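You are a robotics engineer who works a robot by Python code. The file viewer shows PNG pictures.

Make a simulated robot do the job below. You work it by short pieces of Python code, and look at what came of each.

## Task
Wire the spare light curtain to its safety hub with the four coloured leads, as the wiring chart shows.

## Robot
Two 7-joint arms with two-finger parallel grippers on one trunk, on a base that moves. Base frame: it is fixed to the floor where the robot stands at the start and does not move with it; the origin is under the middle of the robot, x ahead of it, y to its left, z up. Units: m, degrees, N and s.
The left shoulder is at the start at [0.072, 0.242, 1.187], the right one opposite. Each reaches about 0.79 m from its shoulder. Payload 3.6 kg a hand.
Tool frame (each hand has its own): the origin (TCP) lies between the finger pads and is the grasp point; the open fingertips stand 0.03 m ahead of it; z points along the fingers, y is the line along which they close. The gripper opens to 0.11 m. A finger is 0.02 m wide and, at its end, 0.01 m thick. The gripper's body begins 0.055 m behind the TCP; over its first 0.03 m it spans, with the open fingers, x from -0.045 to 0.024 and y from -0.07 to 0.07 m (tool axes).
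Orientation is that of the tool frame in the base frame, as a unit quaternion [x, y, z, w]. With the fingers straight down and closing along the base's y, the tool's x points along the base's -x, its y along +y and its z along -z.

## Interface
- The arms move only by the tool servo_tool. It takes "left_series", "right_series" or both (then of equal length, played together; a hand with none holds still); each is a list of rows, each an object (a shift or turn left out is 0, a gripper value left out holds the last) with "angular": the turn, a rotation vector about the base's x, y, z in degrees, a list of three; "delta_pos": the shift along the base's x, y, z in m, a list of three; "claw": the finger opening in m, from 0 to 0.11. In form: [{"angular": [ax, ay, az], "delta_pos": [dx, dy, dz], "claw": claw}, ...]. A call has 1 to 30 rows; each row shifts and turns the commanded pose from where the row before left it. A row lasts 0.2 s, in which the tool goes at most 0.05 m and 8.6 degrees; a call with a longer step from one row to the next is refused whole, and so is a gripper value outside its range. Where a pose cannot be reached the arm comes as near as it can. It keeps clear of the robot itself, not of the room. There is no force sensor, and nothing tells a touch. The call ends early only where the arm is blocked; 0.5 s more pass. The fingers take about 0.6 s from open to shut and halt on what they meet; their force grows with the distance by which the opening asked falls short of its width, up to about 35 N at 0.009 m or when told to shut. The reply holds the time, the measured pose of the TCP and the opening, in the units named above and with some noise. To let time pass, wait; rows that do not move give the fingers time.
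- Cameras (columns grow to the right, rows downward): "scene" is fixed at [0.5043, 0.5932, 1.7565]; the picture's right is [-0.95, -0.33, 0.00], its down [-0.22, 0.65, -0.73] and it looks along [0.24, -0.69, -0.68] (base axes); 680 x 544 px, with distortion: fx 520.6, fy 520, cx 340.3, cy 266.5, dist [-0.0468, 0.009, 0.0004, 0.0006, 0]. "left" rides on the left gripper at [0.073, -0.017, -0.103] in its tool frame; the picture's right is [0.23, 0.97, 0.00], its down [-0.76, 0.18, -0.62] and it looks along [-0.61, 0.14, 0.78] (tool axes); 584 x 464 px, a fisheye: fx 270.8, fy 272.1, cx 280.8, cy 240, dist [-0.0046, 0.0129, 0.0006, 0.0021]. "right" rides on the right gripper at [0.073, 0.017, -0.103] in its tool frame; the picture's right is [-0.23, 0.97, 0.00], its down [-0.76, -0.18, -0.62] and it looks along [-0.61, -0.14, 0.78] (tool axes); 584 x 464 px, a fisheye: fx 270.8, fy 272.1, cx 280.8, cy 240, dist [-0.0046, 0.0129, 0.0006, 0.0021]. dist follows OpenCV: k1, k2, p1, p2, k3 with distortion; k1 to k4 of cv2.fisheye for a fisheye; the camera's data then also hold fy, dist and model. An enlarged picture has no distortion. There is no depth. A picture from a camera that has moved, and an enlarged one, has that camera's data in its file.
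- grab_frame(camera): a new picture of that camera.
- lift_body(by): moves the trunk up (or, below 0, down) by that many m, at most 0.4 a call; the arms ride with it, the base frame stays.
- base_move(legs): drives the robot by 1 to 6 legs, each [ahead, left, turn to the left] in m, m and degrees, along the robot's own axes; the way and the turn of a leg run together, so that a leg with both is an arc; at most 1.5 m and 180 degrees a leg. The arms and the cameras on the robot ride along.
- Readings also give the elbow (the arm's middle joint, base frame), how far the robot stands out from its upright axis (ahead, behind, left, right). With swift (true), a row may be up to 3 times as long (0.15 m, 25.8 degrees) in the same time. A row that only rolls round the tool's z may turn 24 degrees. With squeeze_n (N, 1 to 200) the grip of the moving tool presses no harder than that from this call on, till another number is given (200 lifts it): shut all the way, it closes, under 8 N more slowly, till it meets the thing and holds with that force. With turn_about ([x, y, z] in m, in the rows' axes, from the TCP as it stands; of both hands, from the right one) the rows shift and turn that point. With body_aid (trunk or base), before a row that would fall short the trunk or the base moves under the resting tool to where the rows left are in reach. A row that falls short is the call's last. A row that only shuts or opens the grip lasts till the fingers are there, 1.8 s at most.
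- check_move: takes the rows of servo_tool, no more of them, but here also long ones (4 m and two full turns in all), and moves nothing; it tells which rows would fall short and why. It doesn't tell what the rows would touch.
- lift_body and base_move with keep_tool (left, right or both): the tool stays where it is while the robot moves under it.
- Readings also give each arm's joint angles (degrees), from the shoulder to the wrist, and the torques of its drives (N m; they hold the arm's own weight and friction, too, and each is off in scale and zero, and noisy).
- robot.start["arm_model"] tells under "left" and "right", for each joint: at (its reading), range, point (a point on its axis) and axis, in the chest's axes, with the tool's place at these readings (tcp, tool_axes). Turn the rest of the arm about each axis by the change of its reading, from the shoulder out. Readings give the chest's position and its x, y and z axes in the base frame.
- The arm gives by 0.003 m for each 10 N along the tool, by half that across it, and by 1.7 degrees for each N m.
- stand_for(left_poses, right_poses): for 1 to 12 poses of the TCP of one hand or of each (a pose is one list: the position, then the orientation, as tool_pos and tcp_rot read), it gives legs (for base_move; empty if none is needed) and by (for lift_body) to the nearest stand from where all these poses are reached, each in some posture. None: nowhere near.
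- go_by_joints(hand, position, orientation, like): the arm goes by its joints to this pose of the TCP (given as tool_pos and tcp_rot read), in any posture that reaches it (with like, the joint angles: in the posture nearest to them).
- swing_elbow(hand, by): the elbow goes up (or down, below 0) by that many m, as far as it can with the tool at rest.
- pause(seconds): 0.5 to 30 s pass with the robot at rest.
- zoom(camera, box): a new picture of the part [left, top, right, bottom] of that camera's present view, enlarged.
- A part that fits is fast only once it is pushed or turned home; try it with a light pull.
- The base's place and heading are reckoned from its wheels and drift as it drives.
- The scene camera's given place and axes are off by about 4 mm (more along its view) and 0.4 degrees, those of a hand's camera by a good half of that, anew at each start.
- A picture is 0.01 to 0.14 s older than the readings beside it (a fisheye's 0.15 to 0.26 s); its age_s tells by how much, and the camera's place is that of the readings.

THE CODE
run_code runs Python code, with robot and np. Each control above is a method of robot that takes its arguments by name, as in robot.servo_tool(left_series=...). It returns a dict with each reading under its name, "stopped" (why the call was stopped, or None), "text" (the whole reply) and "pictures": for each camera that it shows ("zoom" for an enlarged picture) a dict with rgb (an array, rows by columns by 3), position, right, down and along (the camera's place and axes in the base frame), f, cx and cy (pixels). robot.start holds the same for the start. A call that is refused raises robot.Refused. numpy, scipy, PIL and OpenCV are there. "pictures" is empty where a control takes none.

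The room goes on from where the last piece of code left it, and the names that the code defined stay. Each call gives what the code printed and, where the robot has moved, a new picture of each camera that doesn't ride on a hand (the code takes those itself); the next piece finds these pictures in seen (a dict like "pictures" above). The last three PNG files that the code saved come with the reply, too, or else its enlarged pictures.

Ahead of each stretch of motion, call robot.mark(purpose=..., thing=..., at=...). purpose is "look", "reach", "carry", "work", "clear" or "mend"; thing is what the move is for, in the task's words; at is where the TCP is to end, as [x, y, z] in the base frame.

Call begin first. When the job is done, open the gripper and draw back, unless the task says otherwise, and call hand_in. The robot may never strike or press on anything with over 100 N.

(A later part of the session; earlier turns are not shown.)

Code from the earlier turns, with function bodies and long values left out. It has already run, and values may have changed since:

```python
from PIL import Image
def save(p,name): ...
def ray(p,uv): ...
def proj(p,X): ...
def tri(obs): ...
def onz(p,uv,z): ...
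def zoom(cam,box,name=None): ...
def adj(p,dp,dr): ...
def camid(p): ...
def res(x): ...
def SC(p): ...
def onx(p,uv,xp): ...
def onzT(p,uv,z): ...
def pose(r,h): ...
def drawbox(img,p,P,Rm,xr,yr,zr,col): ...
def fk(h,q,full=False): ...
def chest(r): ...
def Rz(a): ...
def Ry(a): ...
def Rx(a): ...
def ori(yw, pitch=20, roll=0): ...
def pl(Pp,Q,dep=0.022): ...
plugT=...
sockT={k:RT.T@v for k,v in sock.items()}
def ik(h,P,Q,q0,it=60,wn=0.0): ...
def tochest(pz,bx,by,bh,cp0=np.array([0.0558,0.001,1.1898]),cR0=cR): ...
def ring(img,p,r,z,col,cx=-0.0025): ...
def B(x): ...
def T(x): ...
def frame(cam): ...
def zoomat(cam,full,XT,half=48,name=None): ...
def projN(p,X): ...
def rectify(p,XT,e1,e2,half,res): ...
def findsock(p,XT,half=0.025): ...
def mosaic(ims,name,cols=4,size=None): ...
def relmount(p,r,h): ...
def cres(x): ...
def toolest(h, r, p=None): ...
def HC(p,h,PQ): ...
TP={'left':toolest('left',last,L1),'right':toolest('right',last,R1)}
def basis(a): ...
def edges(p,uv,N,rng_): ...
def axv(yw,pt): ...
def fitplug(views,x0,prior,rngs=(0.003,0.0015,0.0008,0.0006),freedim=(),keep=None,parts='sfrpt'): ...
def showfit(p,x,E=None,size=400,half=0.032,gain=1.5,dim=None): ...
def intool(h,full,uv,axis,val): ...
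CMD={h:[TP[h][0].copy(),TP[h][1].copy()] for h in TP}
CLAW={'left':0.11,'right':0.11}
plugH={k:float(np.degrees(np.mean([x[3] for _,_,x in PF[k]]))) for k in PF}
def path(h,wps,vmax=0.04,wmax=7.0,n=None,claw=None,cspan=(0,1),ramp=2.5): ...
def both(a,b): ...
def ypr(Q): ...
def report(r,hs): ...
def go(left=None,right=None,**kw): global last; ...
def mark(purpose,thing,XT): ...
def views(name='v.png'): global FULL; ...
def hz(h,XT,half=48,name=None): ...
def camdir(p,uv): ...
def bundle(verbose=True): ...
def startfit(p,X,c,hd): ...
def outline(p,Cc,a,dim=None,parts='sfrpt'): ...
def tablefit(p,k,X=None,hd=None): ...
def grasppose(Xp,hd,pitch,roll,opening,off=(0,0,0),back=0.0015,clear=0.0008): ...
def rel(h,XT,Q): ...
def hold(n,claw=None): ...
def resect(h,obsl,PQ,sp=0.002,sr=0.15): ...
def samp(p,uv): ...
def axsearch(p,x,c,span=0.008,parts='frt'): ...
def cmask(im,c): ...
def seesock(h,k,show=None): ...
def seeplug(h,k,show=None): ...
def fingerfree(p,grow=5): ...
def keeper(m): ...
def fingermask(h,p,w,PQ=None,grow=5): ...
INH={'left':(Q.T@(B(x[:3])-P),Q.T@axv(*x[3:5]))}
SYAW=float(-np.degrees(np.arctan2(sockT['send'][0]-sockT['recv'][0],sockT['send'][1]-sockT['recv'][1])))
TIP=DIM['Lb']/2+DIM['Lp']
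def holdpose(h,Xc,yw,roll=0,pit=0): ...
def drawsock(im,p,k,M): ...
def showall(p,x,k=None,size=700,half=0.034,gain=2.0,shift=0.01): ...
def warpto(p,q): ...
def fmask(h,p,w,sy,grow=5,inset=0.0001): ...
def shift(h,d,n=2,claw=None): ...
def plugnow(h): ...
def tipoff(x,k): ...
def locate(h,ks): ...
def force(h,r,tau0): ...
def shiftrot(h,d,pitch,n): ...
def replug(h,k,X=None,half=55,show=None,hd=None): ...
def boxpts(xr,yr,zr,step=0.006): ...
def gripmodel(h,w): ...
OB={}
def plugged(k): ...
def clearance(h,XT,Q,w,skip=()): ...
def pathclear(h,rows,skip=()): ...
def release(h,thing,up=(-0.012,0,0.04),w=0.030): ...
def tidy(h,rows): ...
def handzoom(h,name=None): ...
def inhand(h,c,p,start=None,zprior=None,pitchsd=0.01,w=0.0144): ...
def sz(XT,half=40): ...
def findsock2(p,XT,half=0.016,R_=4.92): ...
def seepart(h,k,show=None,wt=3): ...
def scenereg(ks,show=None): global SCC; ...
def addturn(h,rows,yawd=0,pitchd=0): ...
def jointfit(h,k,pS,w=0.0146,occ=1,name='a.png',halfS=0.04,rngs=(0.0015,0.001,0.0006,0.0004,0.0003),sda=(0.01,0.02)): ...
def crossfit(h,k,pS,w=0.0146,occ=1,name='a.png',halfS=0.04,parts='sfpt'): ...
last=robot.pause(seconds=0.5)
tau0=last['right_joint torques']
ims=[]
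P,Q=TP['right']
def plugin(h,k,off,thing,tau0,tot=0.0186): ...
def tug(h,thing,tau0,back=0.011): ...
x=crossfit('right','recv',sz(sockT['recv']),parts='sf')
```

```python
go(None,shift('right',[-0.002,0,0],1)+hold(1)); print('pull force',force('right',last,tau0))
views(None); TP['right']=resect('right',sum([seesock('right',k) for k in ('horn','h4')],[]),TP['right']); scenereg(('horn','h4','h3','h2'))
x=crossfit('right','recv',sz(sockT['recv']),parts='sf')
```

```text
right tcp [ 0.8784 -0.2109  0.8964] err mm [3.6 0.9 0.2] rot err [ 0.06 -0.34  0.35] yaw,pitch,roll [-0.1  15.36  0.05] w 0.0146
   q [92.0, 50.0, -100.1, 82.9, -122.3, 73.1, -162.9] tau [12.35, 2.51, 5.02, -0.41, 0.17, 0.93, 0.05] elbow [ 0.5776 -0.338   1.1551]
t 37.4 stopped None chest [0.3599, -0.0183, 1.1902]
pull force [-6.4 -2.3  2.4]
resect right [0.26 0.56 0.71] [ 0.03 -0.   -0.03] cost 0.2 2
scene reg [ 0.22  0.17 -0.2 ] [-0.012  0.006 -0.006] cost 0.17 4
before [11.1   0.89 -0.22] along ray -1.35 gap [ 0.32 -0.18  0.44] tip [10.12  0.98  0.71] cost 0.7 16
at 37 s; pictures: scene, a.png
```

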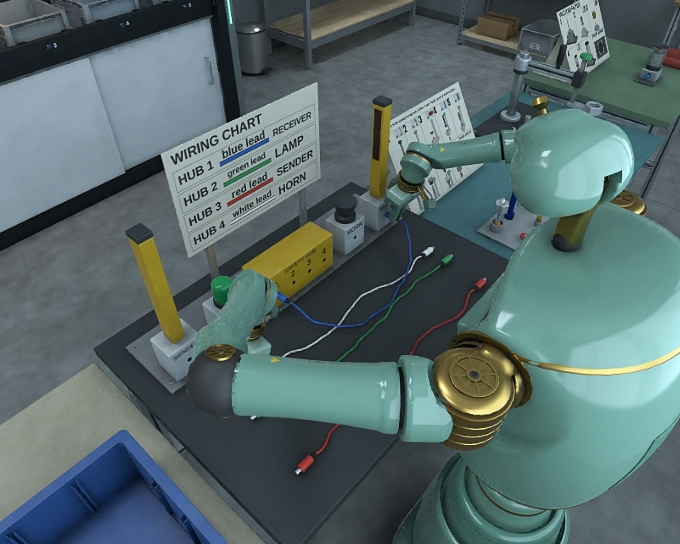

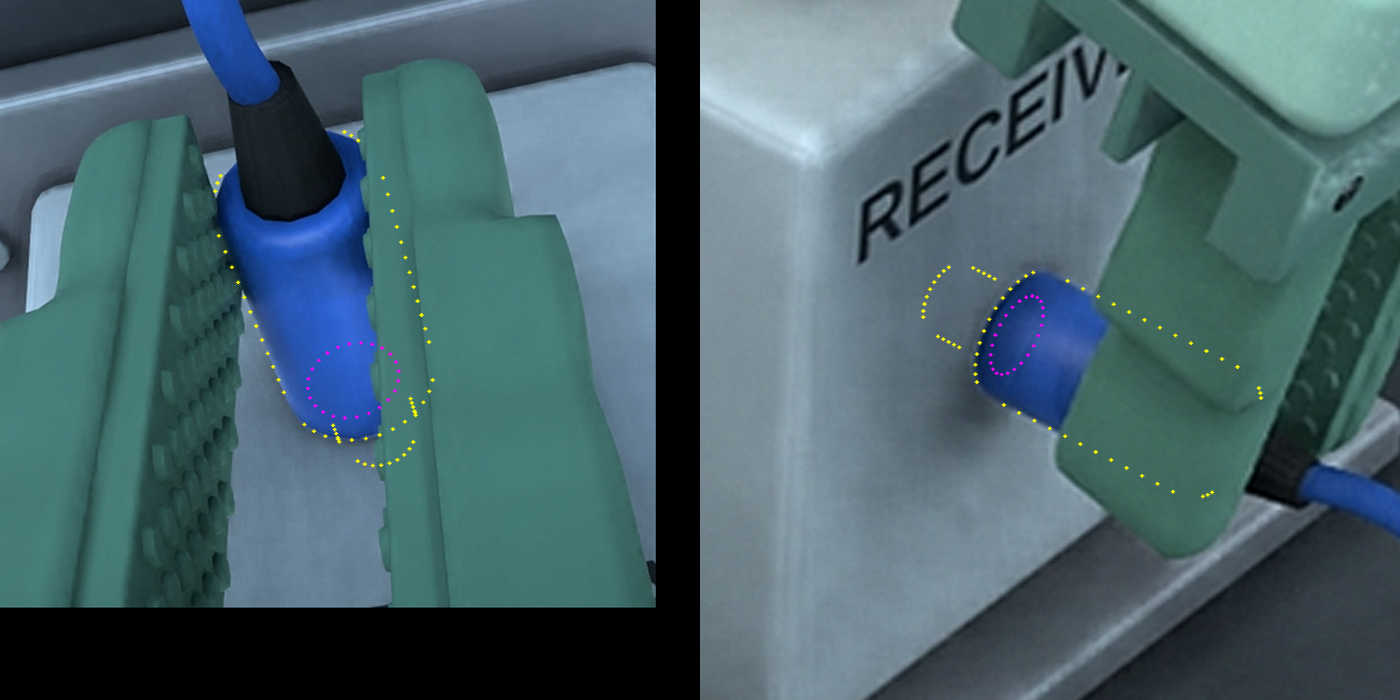

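```python
plugged('recv')
def letgo(h,thing,end,Qe=None,w=0.030):
    P=T(CMD[h][0]); Q=CMD[h][1]; mark('clear',thing,end)
    rows=hold(1,w)+path(h,[(P+[-0.008,0,0.028],Q),(np.array(end),Q if Qe is None else Qe)],vmax=0.025,ramp=1.5)
    print(pathclear(h,rows,skip=[k for k in OB if k.startswith('plug')])); return go(**{h:rows})
letgo('right','blue lead, plug in the receiver',[0.80,-0.205,0.965])
views()
ims=[]; TP['left']=resect('left',seesock('left','send',ims)+seeplug('left','gL',ims)+seeplug('left','rL',ims),TP['left'])
wL=replug('left','wL',show=ims); mosaic(ims,'a.png',4)
```

```text
[(15.1, 'fing', 'recv', 0), (15.1, 'fing', 'recv', 0), (15.7, 'fing', 'recv', 1)]
right tcp [ 0.8001 -0.2045  0.9665] err mm [0.1 0.5 1.5] rot err [-0.22 -0.03  0.22] yaw,pitch,roll [-0.23 15.05 -0.23] w 0.0305
   q [101.7, 62.4, -101.1, 107.4, -127.0, 84.9, -156.8] tau [11.2, -0.91, 5.99, -0.54, -0.09, -0.13, -0.01] elbow [ 0.5292 -0.3845  1.1888]
t 39.5 stopped None chest [0.3591, -0.0182, 1.1896]
resect left [0.93 0.9  0.78] [ 0.01 -0.06  0.03] cost 0.5 3
wL fit [0.7972 0.4318 0.8317] on table [0.7971 0.4323 0.831 ] moved [ 0.4 -0.7  0. ] heading 86.4 cost 3.2
at 40 s; pictures: scene, v.png, a.png
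```

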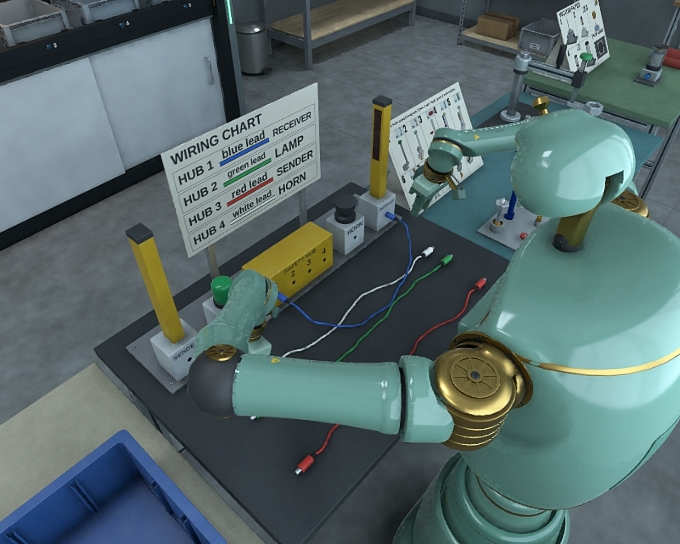

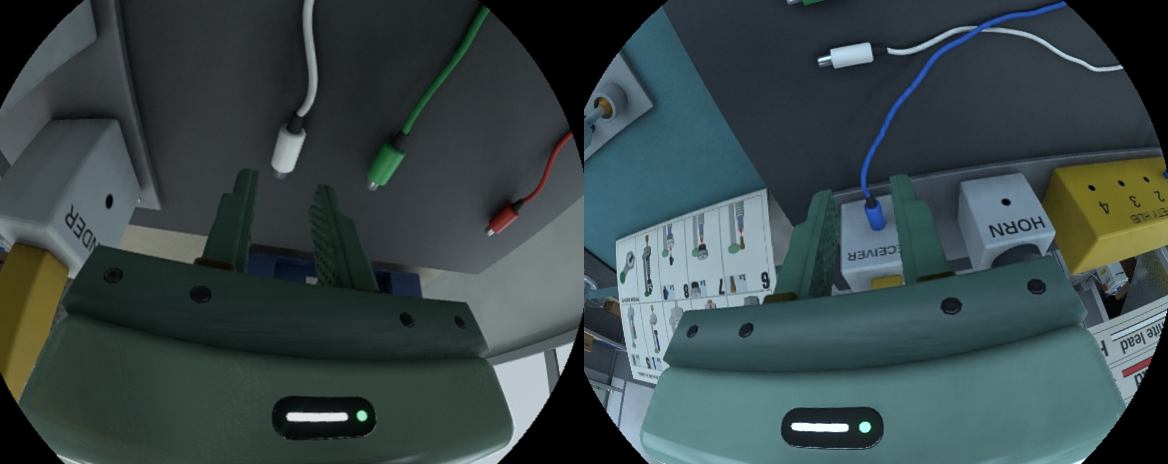

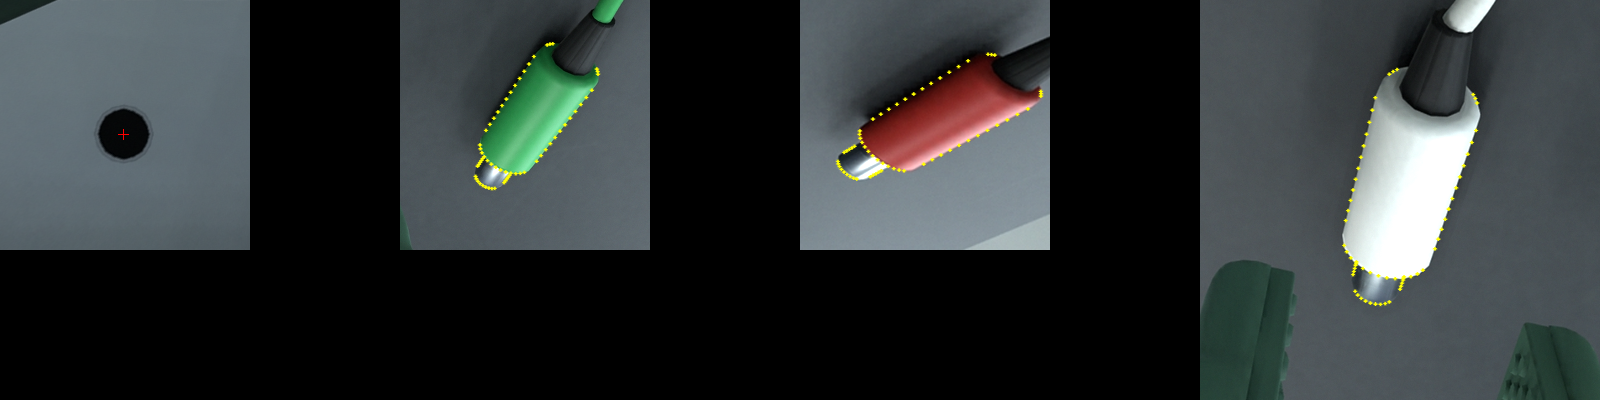

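```python
def grab(h,k,thing,pitch=20,back=0.0015,clear=0.0007):
    G,Qg,dep=grasppose(plugT[k],plugH[k],pitch,0,CLAW[h],back=back,clear=clear)
    rows=path(h,[rel(h,G,Qg)],vmax=0.016,ramp=2.0); print(pathclear(h,rows),round(dep,4))
    rows+=hold(1,0.021)+hold(1,0.0)
    mark('reach',thing,G); return go(**{h:rows})
plugT['wL'],plugH['wL']=wL[0],wL[1]
grab('left','wL','white lead, plug for hub 4'); views()
ims=[]; TP['left']=resect('left',seesock('left','send',ims)+seeplug('left','gL',ims)+seeplug('left','rL',ims),TP['left'])
pA=handzoom('left'); x,ih=inhand('left','w',pA,zprior=0.001); mosaic([showall(pA,x,gain=1.3)]+ims,'a.png',4)
```

```text
[(56.0, 'rail', 'send', 4), (56.0, 'rail', 'send', 4), (56.1, 'rail', 'send', 3)] 0.0259
left tcp [0.7966 0.4204 0.8525] err mm [-1.7 -0.6 -0.2] rot err [0.   0.08 0.04] yaw,pitch,roll [86.37 19.84  0.3 ] w 0.0141
   q [95.5, 39.6, -114.7, 90.9, -134.3, 94.8, -65.6] tau [15.75, -0.74, 7.09, 0.21, -0.13, -0.03, -0.1] elbow [0.613  0.5398 1.1614]
t 41.8 stopped None chest [0.359, -0.0183, 1.1896]
socket send not clear None
resect left [0.96 0.09 1.61] [ 0.01  0.11 -0.05] cost 0.9 2
in hand [-0.0012 -0.0004  0.0254] [-0.9431  0.0024  0.3325] z 0.8313 cost 6.6 27
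at 42 s; pictures: scene, v.png
```

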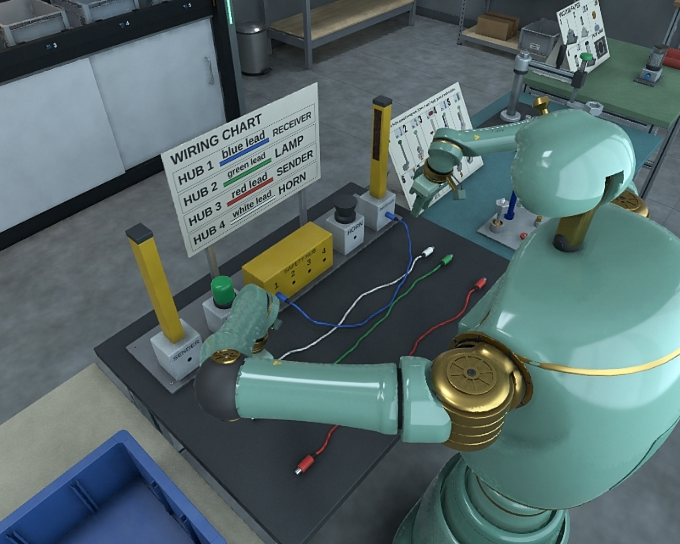

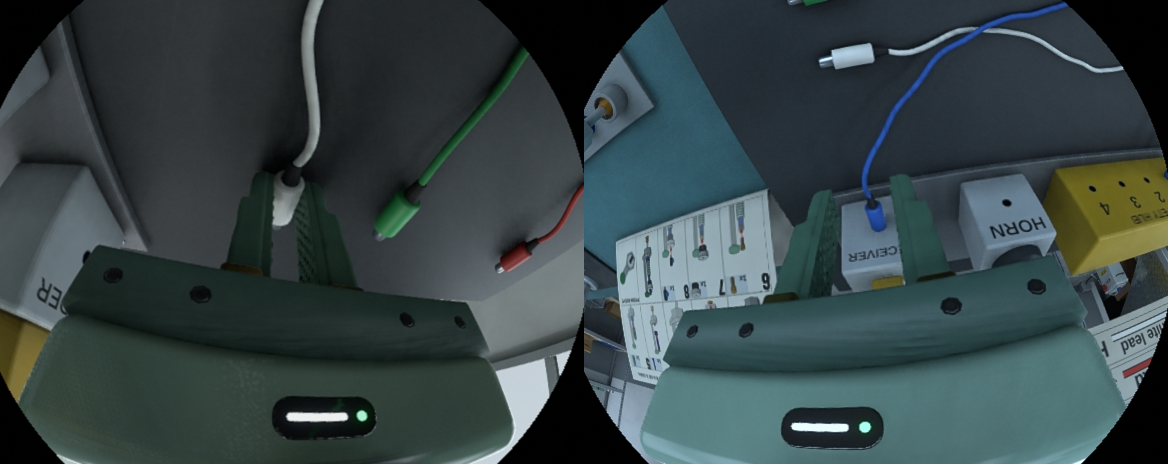

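```python
Image.fromarray(showall(pA,x,gain=1.3)).save('a.png'); INH['left']=ih
Xc=sockT['h4']+np.array([-TIP-0.007,0,0])
W=[holdpose('left',[0.795,0.40,0.885],74),holdpose('left',[0.80,0.225,0.918],22),holdpose('left',[0.838,0.07,0.895],3),holdpose('left',Xc,SYAW)]
rl=path('left',[rel('left',*w) for w in W],vmax=0.032,wmax=7)+hold(1); print(len(rl),W[-1][0],pathclear('left',rl),robot.check_move(left_series=rl)['text'])
```

```text
20 [0.8693 0.0437 0.8966] [(23.0, 'fing', 'hub', 18), (23.0, 'fing', 'hub', 19), (23.0, 'fing', 'hub', 19)] every row is in reach
at 42 s; pictures: scene, a.png
```

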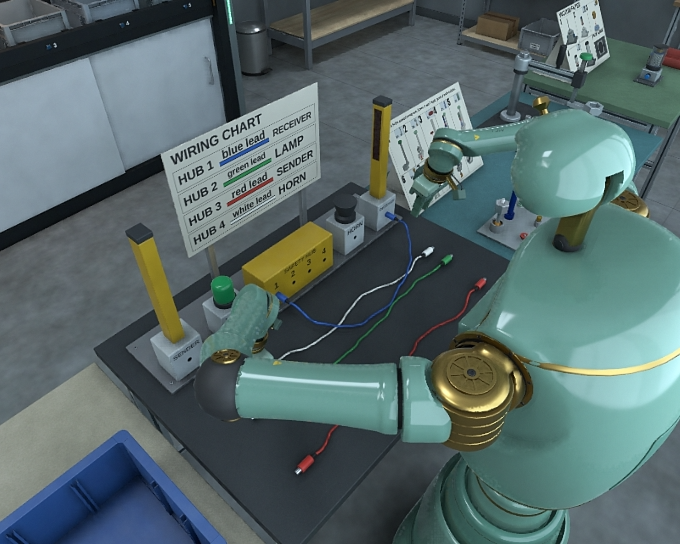

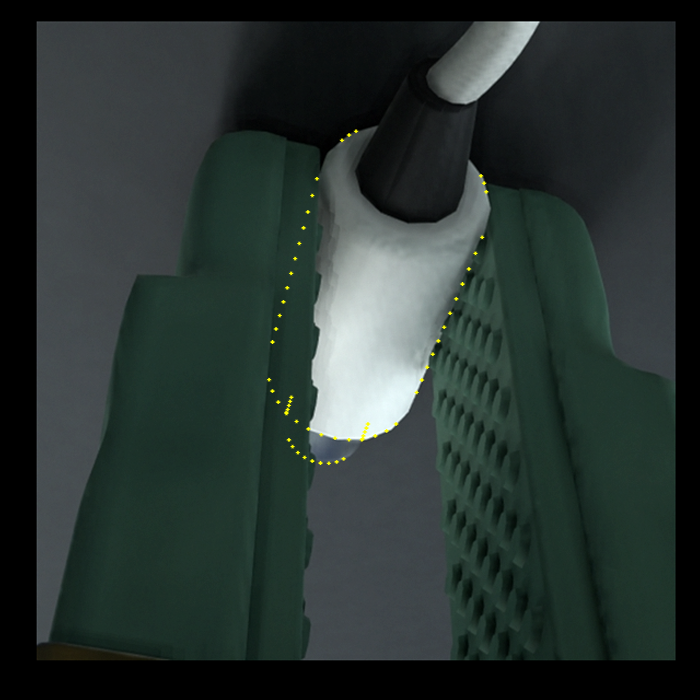

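```python
mark('carry','white lead, plug to hub 4',W[-1][0])
r=go(rl); views(); tau0=last['left_joint torques']
ims=[]; TP['left']=resect('left',sum([seesock('left',k,ims) for k in ('horn','h3','h2','lamp')],[]),TP['left'])
TP['right']=resect('right',sum([seesock('right',k,ims) for k in ('horn',)],[])+seepart('right','h4',ims,2)+seeplug('right','wR',ims),TP['right']); mosaic(ims,'c.png',4)
pB=hz('right',sockT['h4']+[-0.02,0,0],24)
x=crossfit('left','h4',pB,w=0.0142,occ=-1,parts='sfr')
```

```text
left tcp [0.8697 0.0432 0.896 ] err mm [-1.1 -0.4  1.6] rot err [-0.07 -0.16  0.22] yaw,pitch,roll [ 0.06 19.56 -0.31] w 0.0141
   q [94.4, -10.4, -109.5, 54.1, -122.5, 76.2, -130.5] tau [17.92, -1.23, 6.07, -0.6, -0.21, -0.17, -0.07] elbow [0.6581 0.2812 1.1573]
t 46.1 stopped None chest [0.3589, -0.0183, 1.19]
socket h3 not clear 9.14196060571342
resect left [-0.23  0.8   0.33] [-0.11 -0.   -0.09] cost 0.8 3
resect right [  8.67  24.1  -15.7 ] [ 0.21 -0.09 -3.07] cost 251.7 4
before [-6.35  0.03 -0.38] along ray 1.54 gap [0.64 0.06 0.84] tip [-4.98  0.21 -1.1 ] cost 6.7 9
at 46 s; pictures: scene, v.png, c.png, a.png
```

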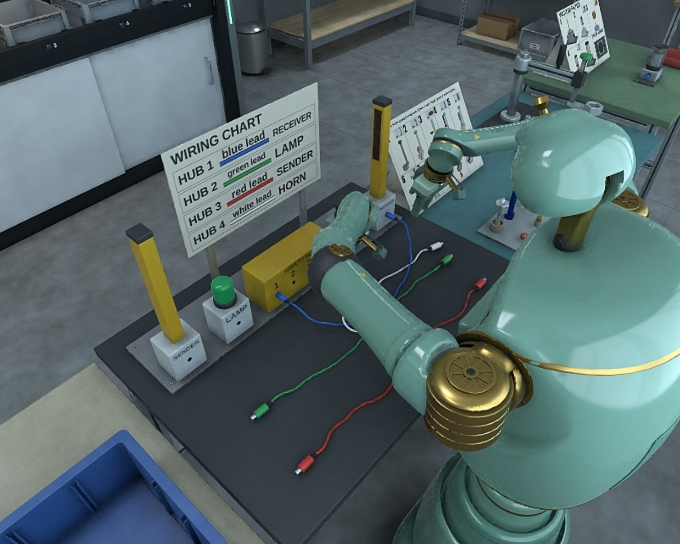

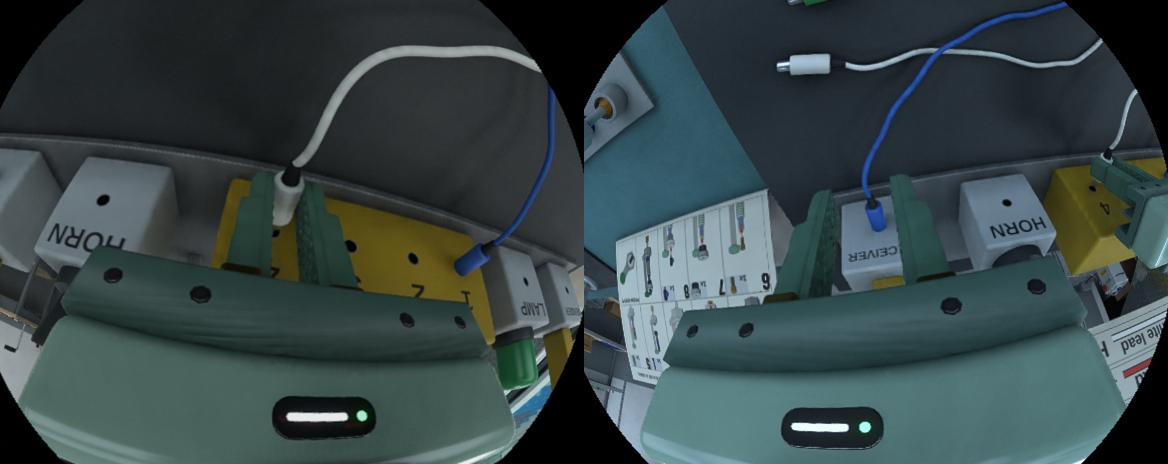

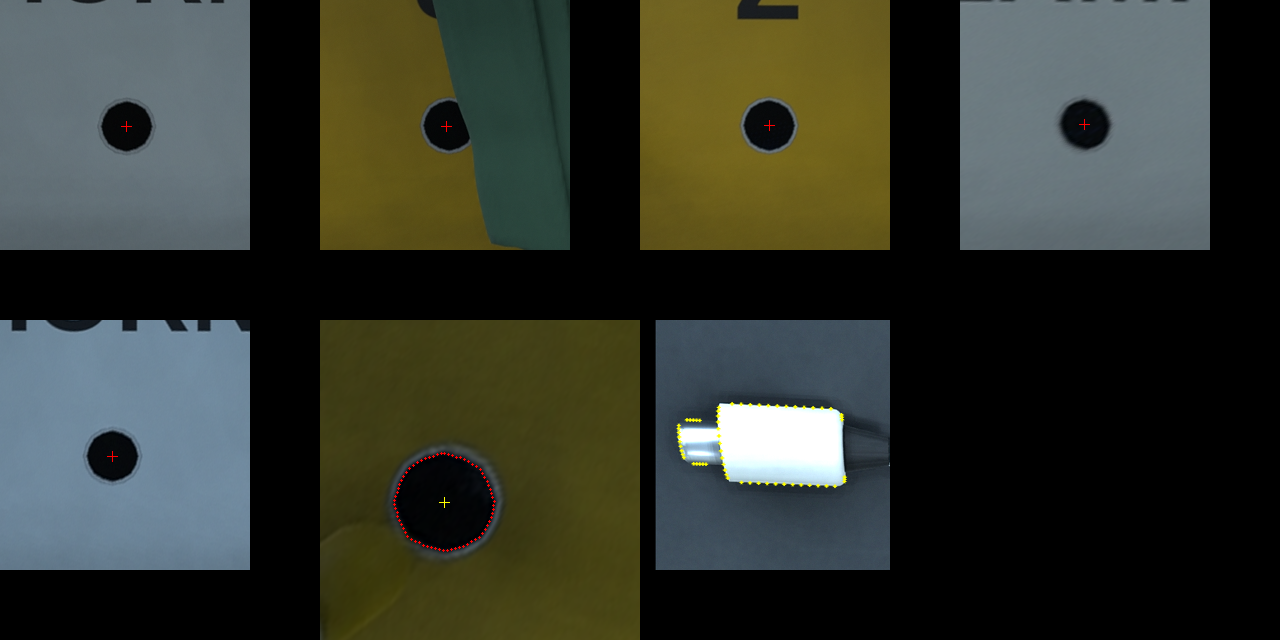

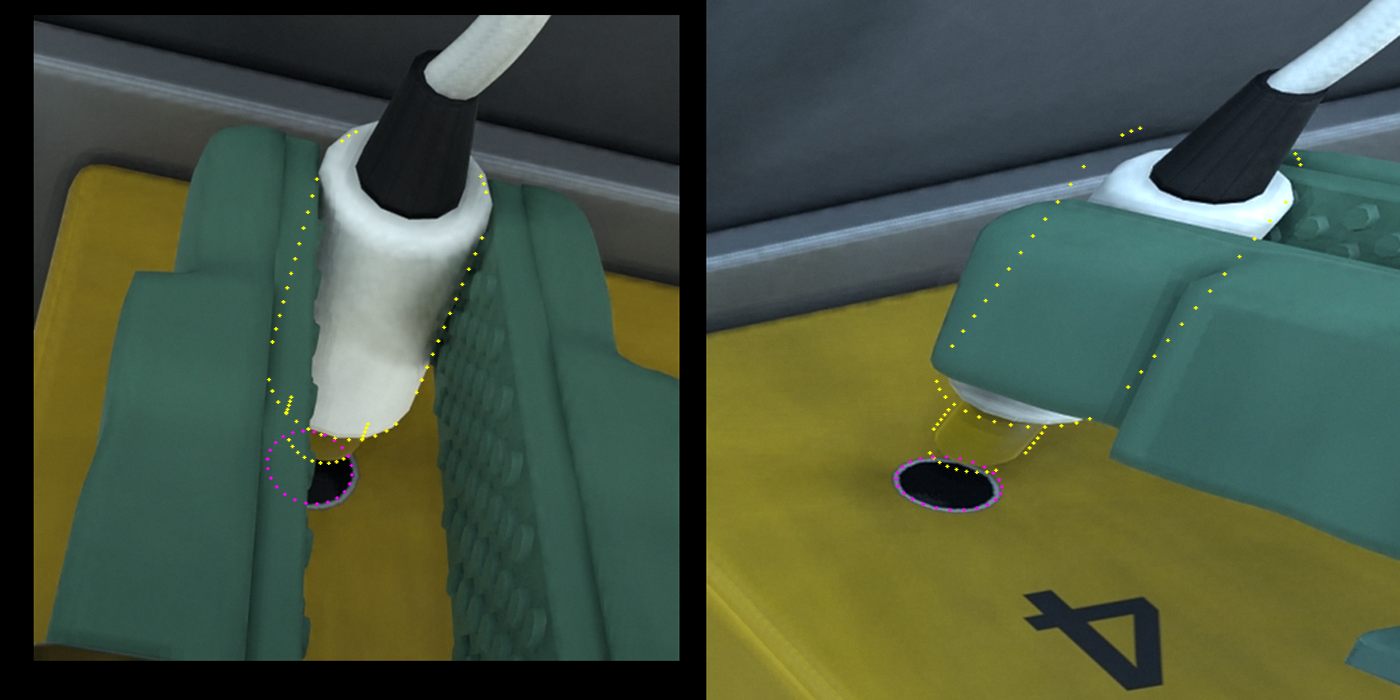

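```python
views(None)
TP['left']=resect('left',sum([seesock('left',k) for k in ('horn','h2','lamp')],[])+seepart('left','h3',None,1)+seepart('left','h4',None,1),TP['left'])
TP['right']=resect('right',seesock('right','horn')+seepart('right','h4',None,3),TP['right'])
pB=hz('right',sockT['h4']+[-0.02,0,0],24)
x=crossfit('left','h4',pB,w=0.0142,occ=-1,parts='sfr')
x2,ih=jointfit('left','h4',pB,w=0.0142,occ=-1,rngs=(0.0008,0.0005,0.0004,0.0003),name='b.png')
```

```text
resect left [-0.24  0.81  0.35] [-0.11 -0.   -0.09] cost 0.9 5
resect right [ 1.64 -1.43  0.71] [-0.   -0.02 -0.04] cost 0.7 4
before [-6.37  0.03 -0.36] along ray 0.25 gap [0.27 0.04 0.36] tip [-6.1   0.07 -0.42] cost 0.7 8
before [-6.37  0.03 -0.36]
tip [-6.12 -0.06 -0.43] [-0.11 -0.11] cost 21.5 [29, 28] in hand (array([-0.0014, -0.0005,  0.0255]), array([-0.9418,  0.0002,  0.3361]))
at 46 s; pictures: a.png, b.png
```

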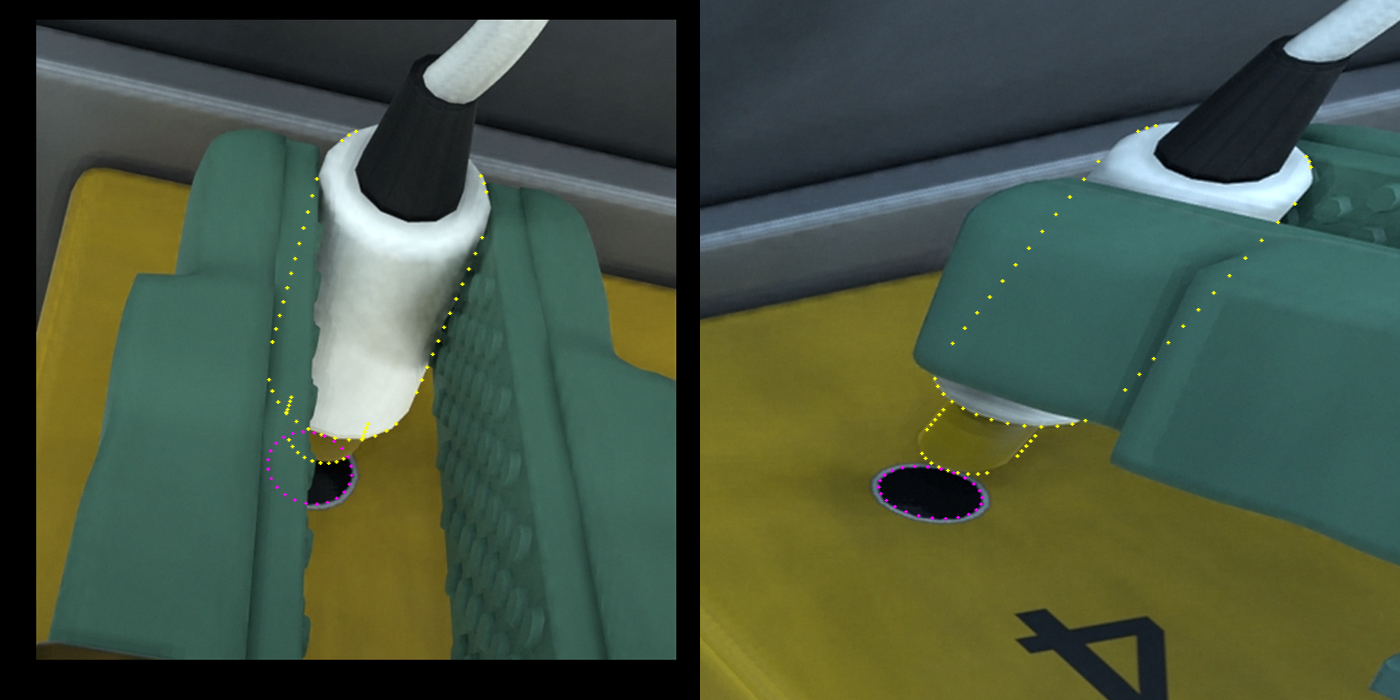

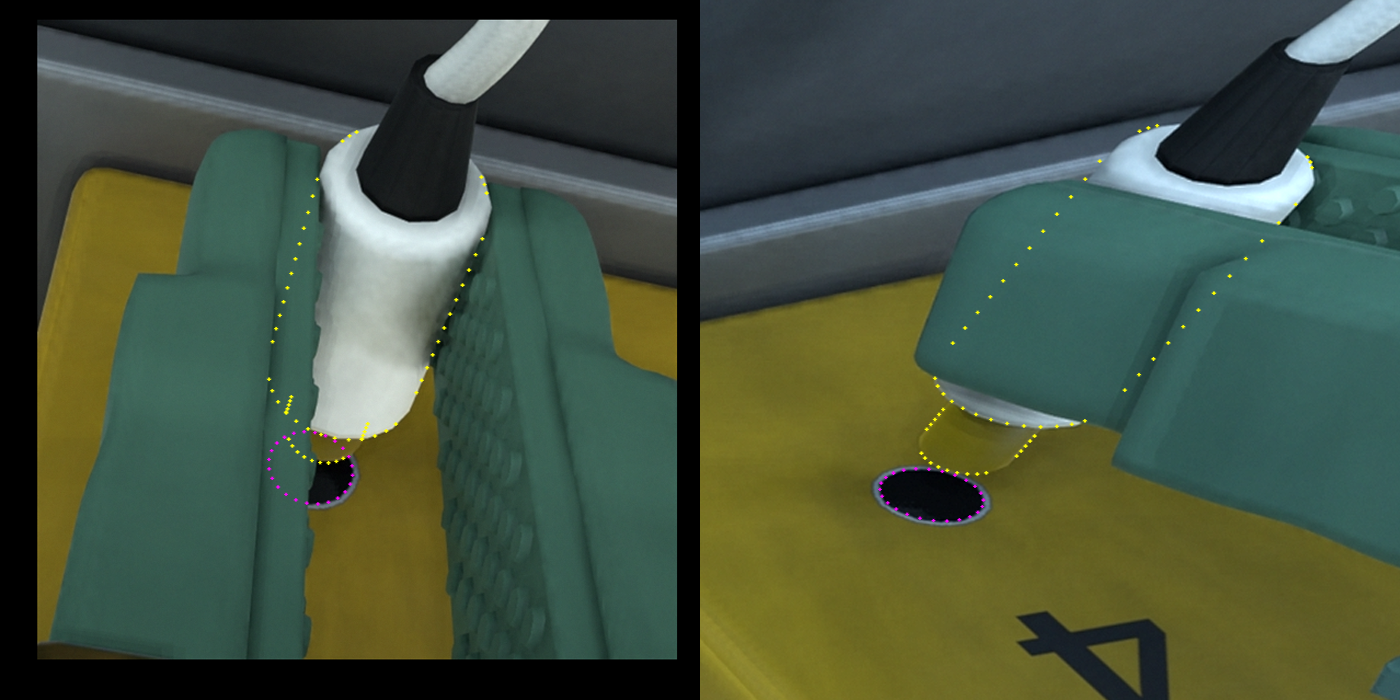

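```python
INH['left']=ih
ok=plugin('left','h4',tipoff(x2,'h4'),'white lead, plug into hub 4',tau0,tot=0.0190)
def depthcheck(h,k,ks,parts=()):
    views(None); TP[h]=resect(h,sum([seesock(h,k_) for k_ in ks],[])+sum([seepart(h,k_,None,1) for k_ in parts],[]),TP[h])
    x=plugnow(h); print('tip',np.round(tipoff(x,k)*1000,2),np.round(np.degrees(x[3:]),2)); return x,showall(handzoom(h),x,k,gain=1.3,size=500)
x,im=depthcheck('left','h4',('horn','h2','lamp')); Image.fromarray(im).save('a.png')
```

```text
left tcp [0.8805 0.0435 0.8953] err mm [-1.9 -0.2  0.5] rot err [-0.14  0.19  0.23] yaw,pitch,roll [ 0.08 19.21 -0.38] w 0.0141
   q [93.7, -12.1, -109.1, 48.6, -120.9, 76.1, -134.4] tau [19.35, -0.83, 6.05, -1.22, -0.78, -0.92, -0.11] elbow [0.6543 0.2727 1.1506]
t 47.7 stopped None chest [0.3589, -0.0185, 1.1903]
entry force [ 4.2 -1.8 -0.3]
left tcp [0.886  0.044  0.8954] err mm [-9.7  0.4  0.7] rot err [0.12 1.1  0.41] yaw,pitch,roll [ 0.26 18.91 -0.12] w 0.0141
   q [92.8, -14.2, -109.0, 43.3, -119.6, 76.2, -138.1] tau [22.74, -0.24, 6.24, -3.65, -2.16, -3.1, -0.13] elbow [0.6528 0.2591 1.147 ]
t 49.0 stopped None chest [0.3565, -0.0166, 1.1907]
seat force [16.2 -6.9 -1.5]
resect left [ 1.05 -0.69  0.77] [ 0.   -0.   -0.13] cost 0.8 3
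tip [11.18 -0.29  0.21] [ 0.07 -0.71]
at 49 s; pictures: scene, a.png
```

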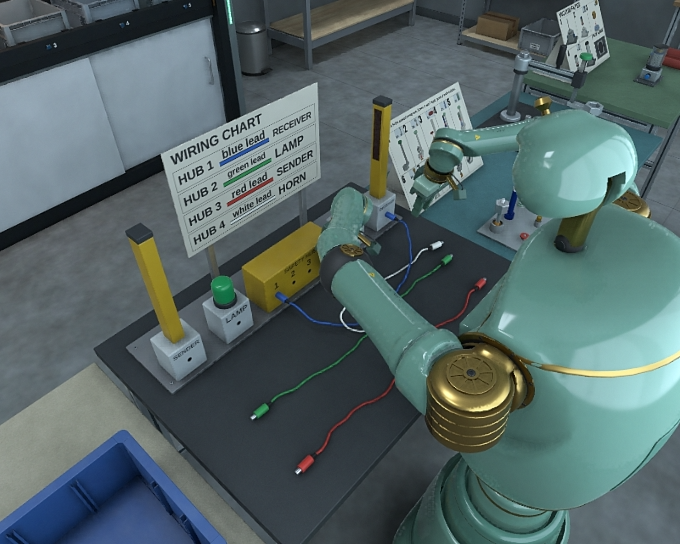

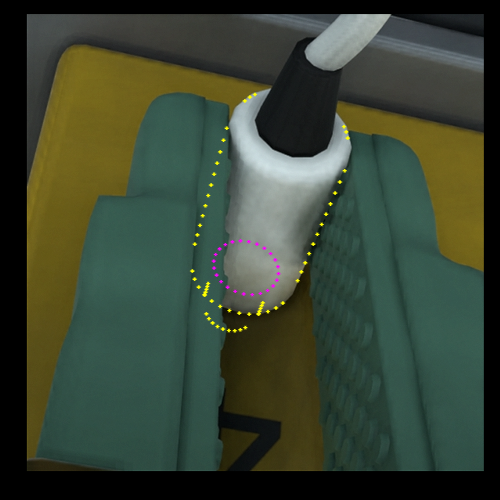

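```python
tug('left','white lead, light pull at hub 4',tau0,back=0.0118)
x,im=depthcheck('left','h4',('horn','h2','lamp')); ims=[im]
TP['right']=resect('right',seesock('right','horn')*2,TP['right'],sp=0.001,sr=0.1)
wR=replug('right','wR',X=[0.760,-0.225,0.831],show=ims,hd=-100); mosaic(ims,'a.png',2)
```

```text
left tcp [0.8856 0.0443 0.8949] err mm [1.4 0.7 0.1] rot err [-0.23 -0.53  0.19] yaw,pitch,roll [ 0.03 19.94 -0.47] w 0.0141
   q [93.5, -12.4, -109.2, 47.5, -120.9, 75.3, -134.7] tau [15.99, -3.57, 5.97, 0.44, 0.66, 0.41, -0.11] elbow [0.6536 0.271  1.1535]
t 50.1 stopped None chest [0.3611, -0.0186, 1.1888]
pull force [-4.5 -0.2 -1.1]
resect left [ 1.01 -0.78  1.04] [ 0.01 -0.   -0.02] cost 0.4 3
tip [11.12 -0.17  0.33] [-0.07  0.25]
resect right [ 0.22 -0.1   0.2 ] [ 0.   -0.01 -0.01] cost 0.1 2
wR fit [ 0.757  -0.2321  0.8313] on table [ 0.7571 -0.2321  0.831 ] moved [ -0.7 -36.2   0. ] heading -106.2 cost 2.3
at 50 s; pictures: scene, a.png
```

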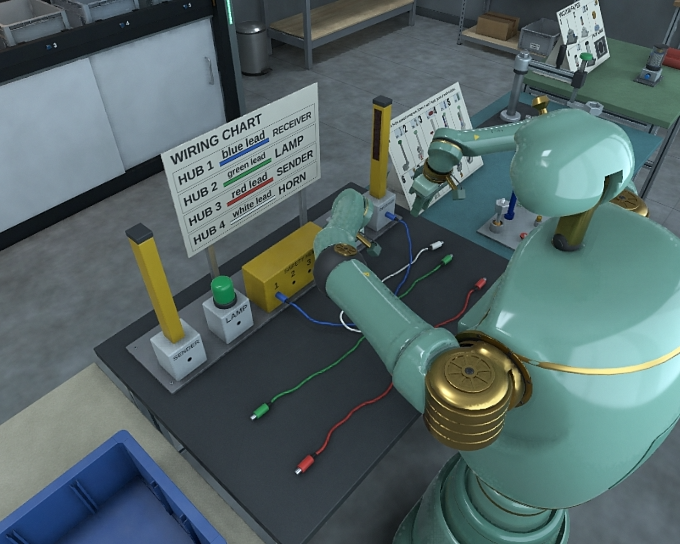

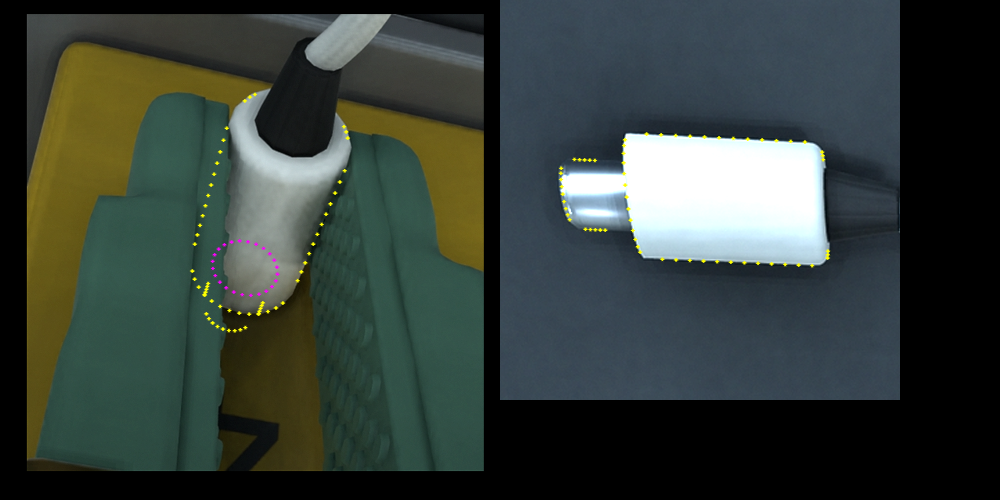

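```python
plugged('h4'); plugT['wR'],plugH['wR']=wR[0],wR[1]
release('left','white lead, plug in hub 4',up=(-0.014,0.0,0.04)); views(None)
GR,QR,dep=grasppose(plugT['wR'],plugH['wR'],20,0,0.030); GL,QL,dep=grasppose(plugT['gL'],87.6,20,0,0.030)
HR=GR+[0,0,0.04]; HL=GL+[0,0,0.04]
rl,rr=both(dict(wps=[(np.array([0.80,0.17,0.985]),ori(25,20)),(HL,QL)]),dict(wps=[(np.array([0.772,-0.215,0.945]),ori(-62,18)),(HR,QR)]))
rl+=hold(1);rr+=hold(1)
print(len(rl),pathclear('left',rl),pathclear('right',rr)); ck=robot.check_move(left_series=rl,right_series=rr)['text']; print(ck)
if ck.startswith('every row'):
    mark('reach','white lead, plug for the horn',HR); r=go(rl,rr); views()
    ims=[]; TP['right']=resect('right',seesock('right','horn',ims)+seeplug('right','rR',ims),TP['right'])
    wR=replug('right','wR',show=ims); gR=replug('right','gR',show=ims); mosaic(ims,'a.png',4)
```

```text
left tcp [0.8677 0.0409 0.9328] err mm [-2.4 -2.7 -2. ] rot err [-0.14  0.19  0.23] yaw,pitch,roll [ 0.08 19.21 -0.38] w 0.0301
   q [99.3, -9.7, -108.4, 56.5, -119.9, 79.7, -132.0] tau [16.98, -0.96, 6.39, -1.21, -0.15, -0.2, -0.1] elbow [0.6617 0.2812 1.1822]
t 51.9 stopped None chest [0.359, -0.0181, 1.1905]
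19 [(24.1, 'fing', 'plugh4', 0), (25.1, 'fing', 'plugh4', 0), (29.7, 'fing', 'plugh4', 1)] [(70.7, 'rail', 'plugrecv', 17), (70.7, 'rail', 'plugrecv', 18), (70.7, 'rail', 'plugrecv', 18)]
every row is in reach
left tcp [0.7298 0.4164 0.8961] err mm [-0.8  0.2  0.7] rot err [0.01 0.09 0.15] yaw,pitch,roll [87.75 20.01  0.09] w 0.0301
   q [103.0, 47.5, -117.4, 111.5, -136.8, 101.9, -57.1] tau [13.43, -1.49, 7.31, 0.22, -0.07, 0.11, -0.07] elbow [0.5873 0.5755 1.1945]
right tcp [ 0.7593 -0.22    0.896 ] err mm [-0.6  2.2  0.6] rot err [-0.07  0.33 -0.09] yaw,pitch,roll [-106.29   20.16   -0.3 ] w 0.0305
   q [89.2, 51.7, -98.0, 98.4, -144.7, 115.6, -63.3] tau [12.65, 1.22, 5.67, 0.15, -0.11, 0.13, -0.01] elbow [ 0.5706 -0.3467  1.1486]
t 55.8 stopped None chest [0.3591, -0.0179, 1.1904]
socket horn not clear None
resect right [-1.13 -1.7   2.72] [-0.    0.04  0.03] cost 1.4 1
wR fit [ 0.7579 -0.2331  0.8325] on table [ 0.7574 -0.2342  0.831 ] moved [ 0.3 -2.1  0. ] heading -106.6 cost 4.1
gR fit [ 0.7037 -0.2026  0.832 ] on table [ 0.703  -0.2031  0.831 ] moved [ 1. -1.  0.] heading -93.1 cost 1.6
at 56 s; pictures: scene, v.png, a.png
```

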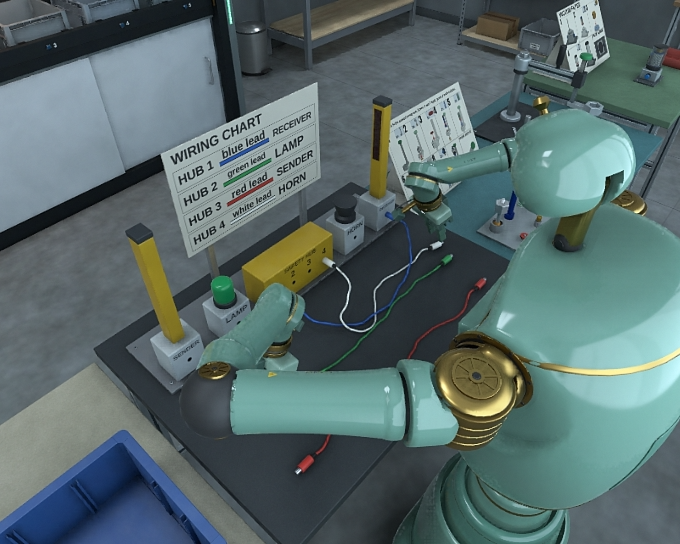

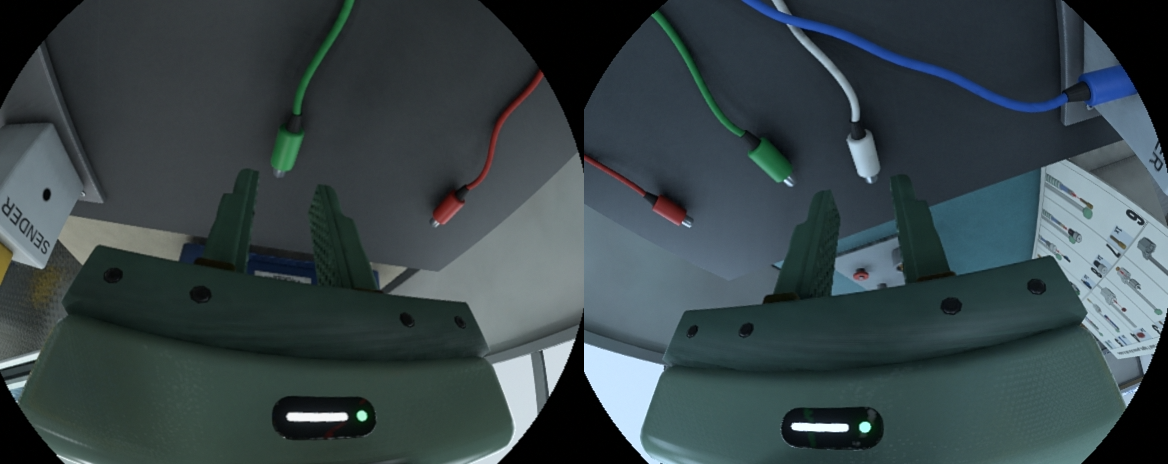

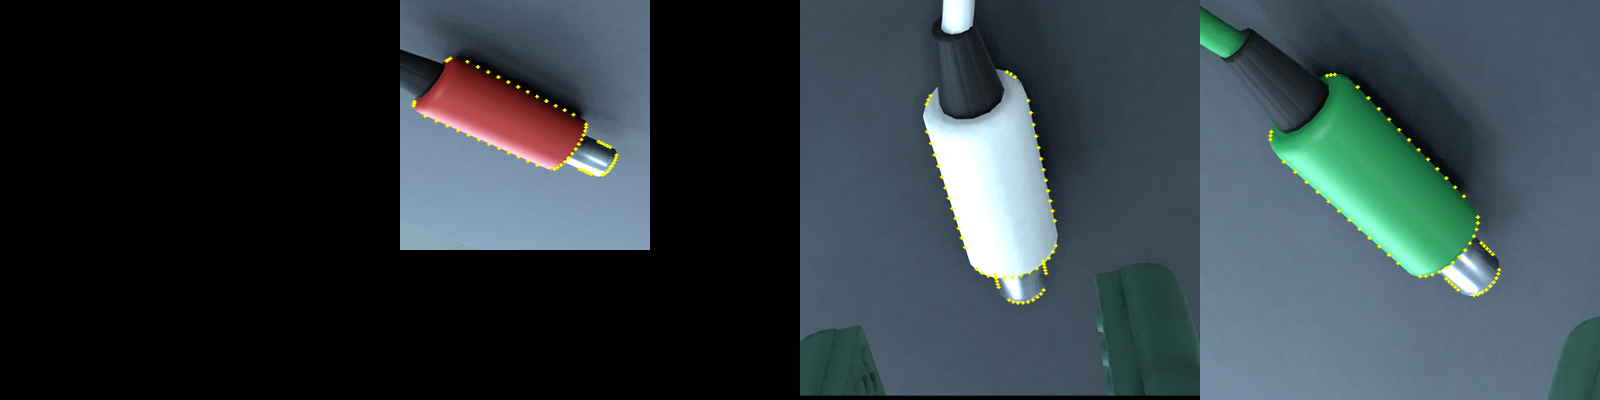

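```python
plugT['gR'],plugH['gR']=np.array([0.7025,-0.2025,0.831]),gR[1]
plugT['wR'],plugH['wR']=np.array([0.7577,-0.2335,0.832]),wR[1]
grab('right','wR','white lead, plug for the horn',back=0.002); views()
ims=[]; TP['right']=resect('right',seeplug('right','gR',ims)+seeplug('right','rR',ims),TP['right'])
pA=handzoom('right'); x,ih=inhand('right','w',pA,zprior=0.0015,w=last['right_gripper_width']); Image.fromarray(showall(pA,x,gain=1.2)).save('a.png')
INH['right']=ih
Xc=sockT['horn']+np.array([-TIP-0.007,0.001,0])
W=[holdpose('right',[0.757,-0.222,0.885],-95),holdpose('right',[0.785,-0.15,0.912],-45),holdpose('right',[0.84,-0.085,0.89],-6),holdpose('right',Xc,SYAW)]
rr=path('right',[rel('right',*w) for w in W],vmax=0.025,wmax=7)+hold(1); print(len(rr),W[-1][0],pathclear('right',rr),robot.check_move(right_series=rr)['text'])
Ps,Qs=holdpose('right',sockT['horn']-[0.015,0,0],SYAW); print(clearance('right',Ps,Qs,0.03))
```

```text
[(43.5, 'rail', 'plugrecv', 4), (44.4, 'rail', 'plugrecv', 4), (45.4, 'rail', 'plugrecv', 3)] 0.0259
right tcp [ 0.7619 -0.2224  0.8513] err mm [-0.5  0.9 -1.3] rot err [ 0.03  0.27 -0.02] yaw,pitch,roll [-106.53   19.93    0.11] w 0.0147
   q [83.5, 49.8, -97.6, 94.3, -145.7, 109.4, -60.2] tau [12.41, 0.89, 5.47, 0.37, -0.15, 0.14, 0.01] elbow [ 0.5715 -0.3401  1.1289]
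t 58.3 stopped None chest [0.3591, -0.0179, 1.1903]
resect right [-1.66 -0.85  2.3 ] [-0. -0. -0.] cost 1.1 2
in hand [-0.0011  0.0003  0.0244] [-0.9435 -0.0063  0.3313] z 0.8325 cost 6.9 30
21 [ 0.8696 -0.0749  0.8957] [(22.8, 'fing', 'horn', 19), (22.8, 'fing', 'horn', 20), (22.8, 'fing', 'horn', 20)] every row is in reach
[(5.0, 'fing', 'horn'), (8.2, 'box', 'horntop'), (26.6, 'fing', 'horntop')]
at 58 s; pictures: scene, v.png, a.png
```

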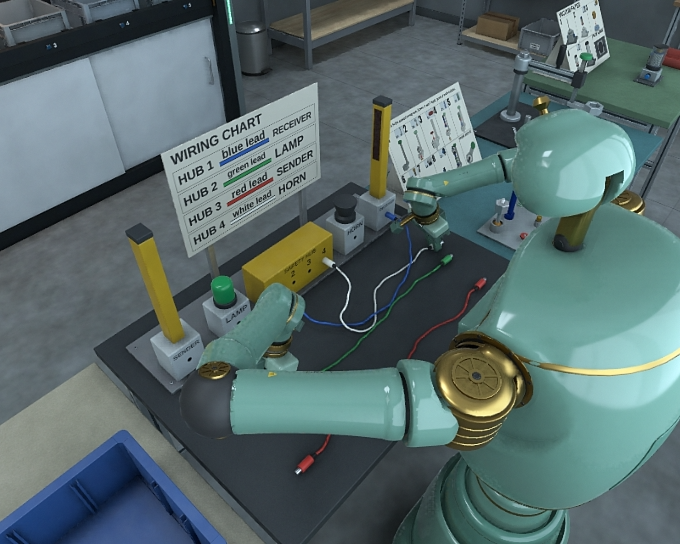

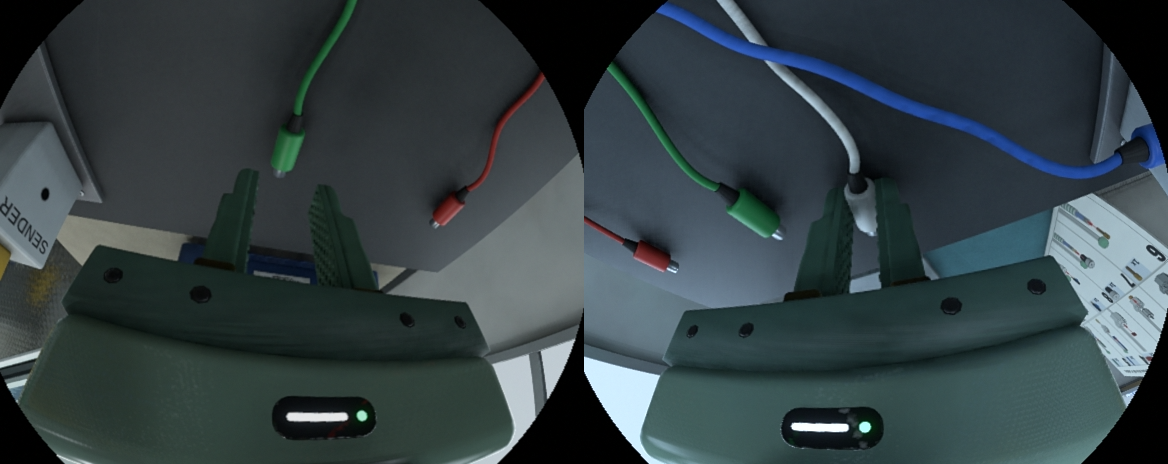

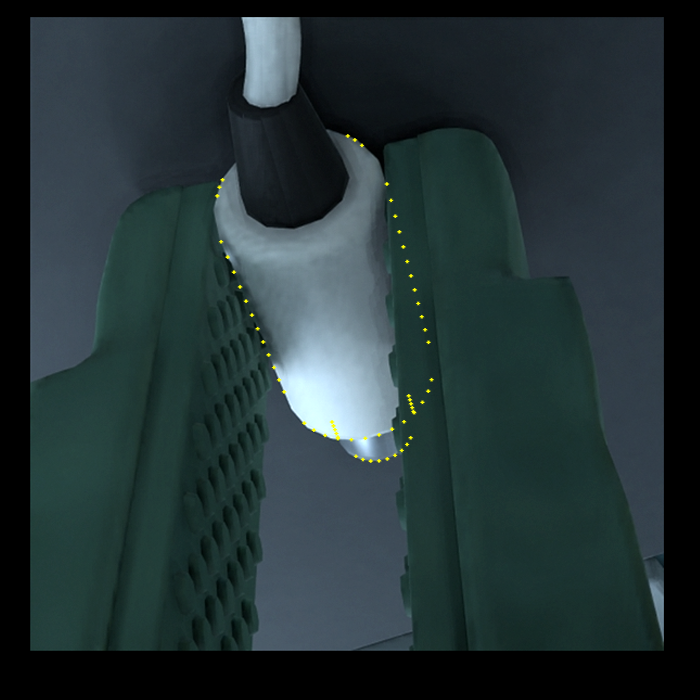

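```python
mark('carry','white lead, plug to the horn',W[-1][0])
r=go(None,rr); views(); tau0=last['right_joint torques']
ims=[]; TP['right']=resect('right',sum([seesock('right',k,ims) for k in ('h3','h2')],[])+seepart('right','horn',ims,2),TP['right'])
scenereg(('h3','h2','horn'),ims); mosaic(ims,'c.png',3)
x=crossfit('right','horn',sz(sockT['horn']))
```

```text
right tcp [ 0.8718 -0.0741  0.8928] err mm [ 0.4  0.6 -0.4] rot err [0.14 0.09 0.13] yaw,pitch,roll [ 0.43 19.18  0.38] w 0.0147
   q [92.4, 36.8, -101.8, 89.6, -132.8, 75.2, -141.3] tau [14.09, 0.56, 5.9, 0.13, -0.31, -0.24, 0.05] elbow [ 0.6211 -0.2853  1.1496]
t 62.7 stopped None chest [0.3604, -0.0174, 1.1883]
resect right [ 0.45 -0.56  2.4 ] [ 0.01 -0.01 -0.01] cost 0.8 4
scene reg [0.21 0.33 0.1 ] [-0.001 -0.009 -0.028] cost 0.12 3
before [-4.13  0.95 -0.37] along ray 0.48 gap [-0.16  0.13 -0.24] tip [-3.79  0.93 -0.71] cost 2.6 20
at 63 s; pictures: scene, v.png, c.png, a.png
```

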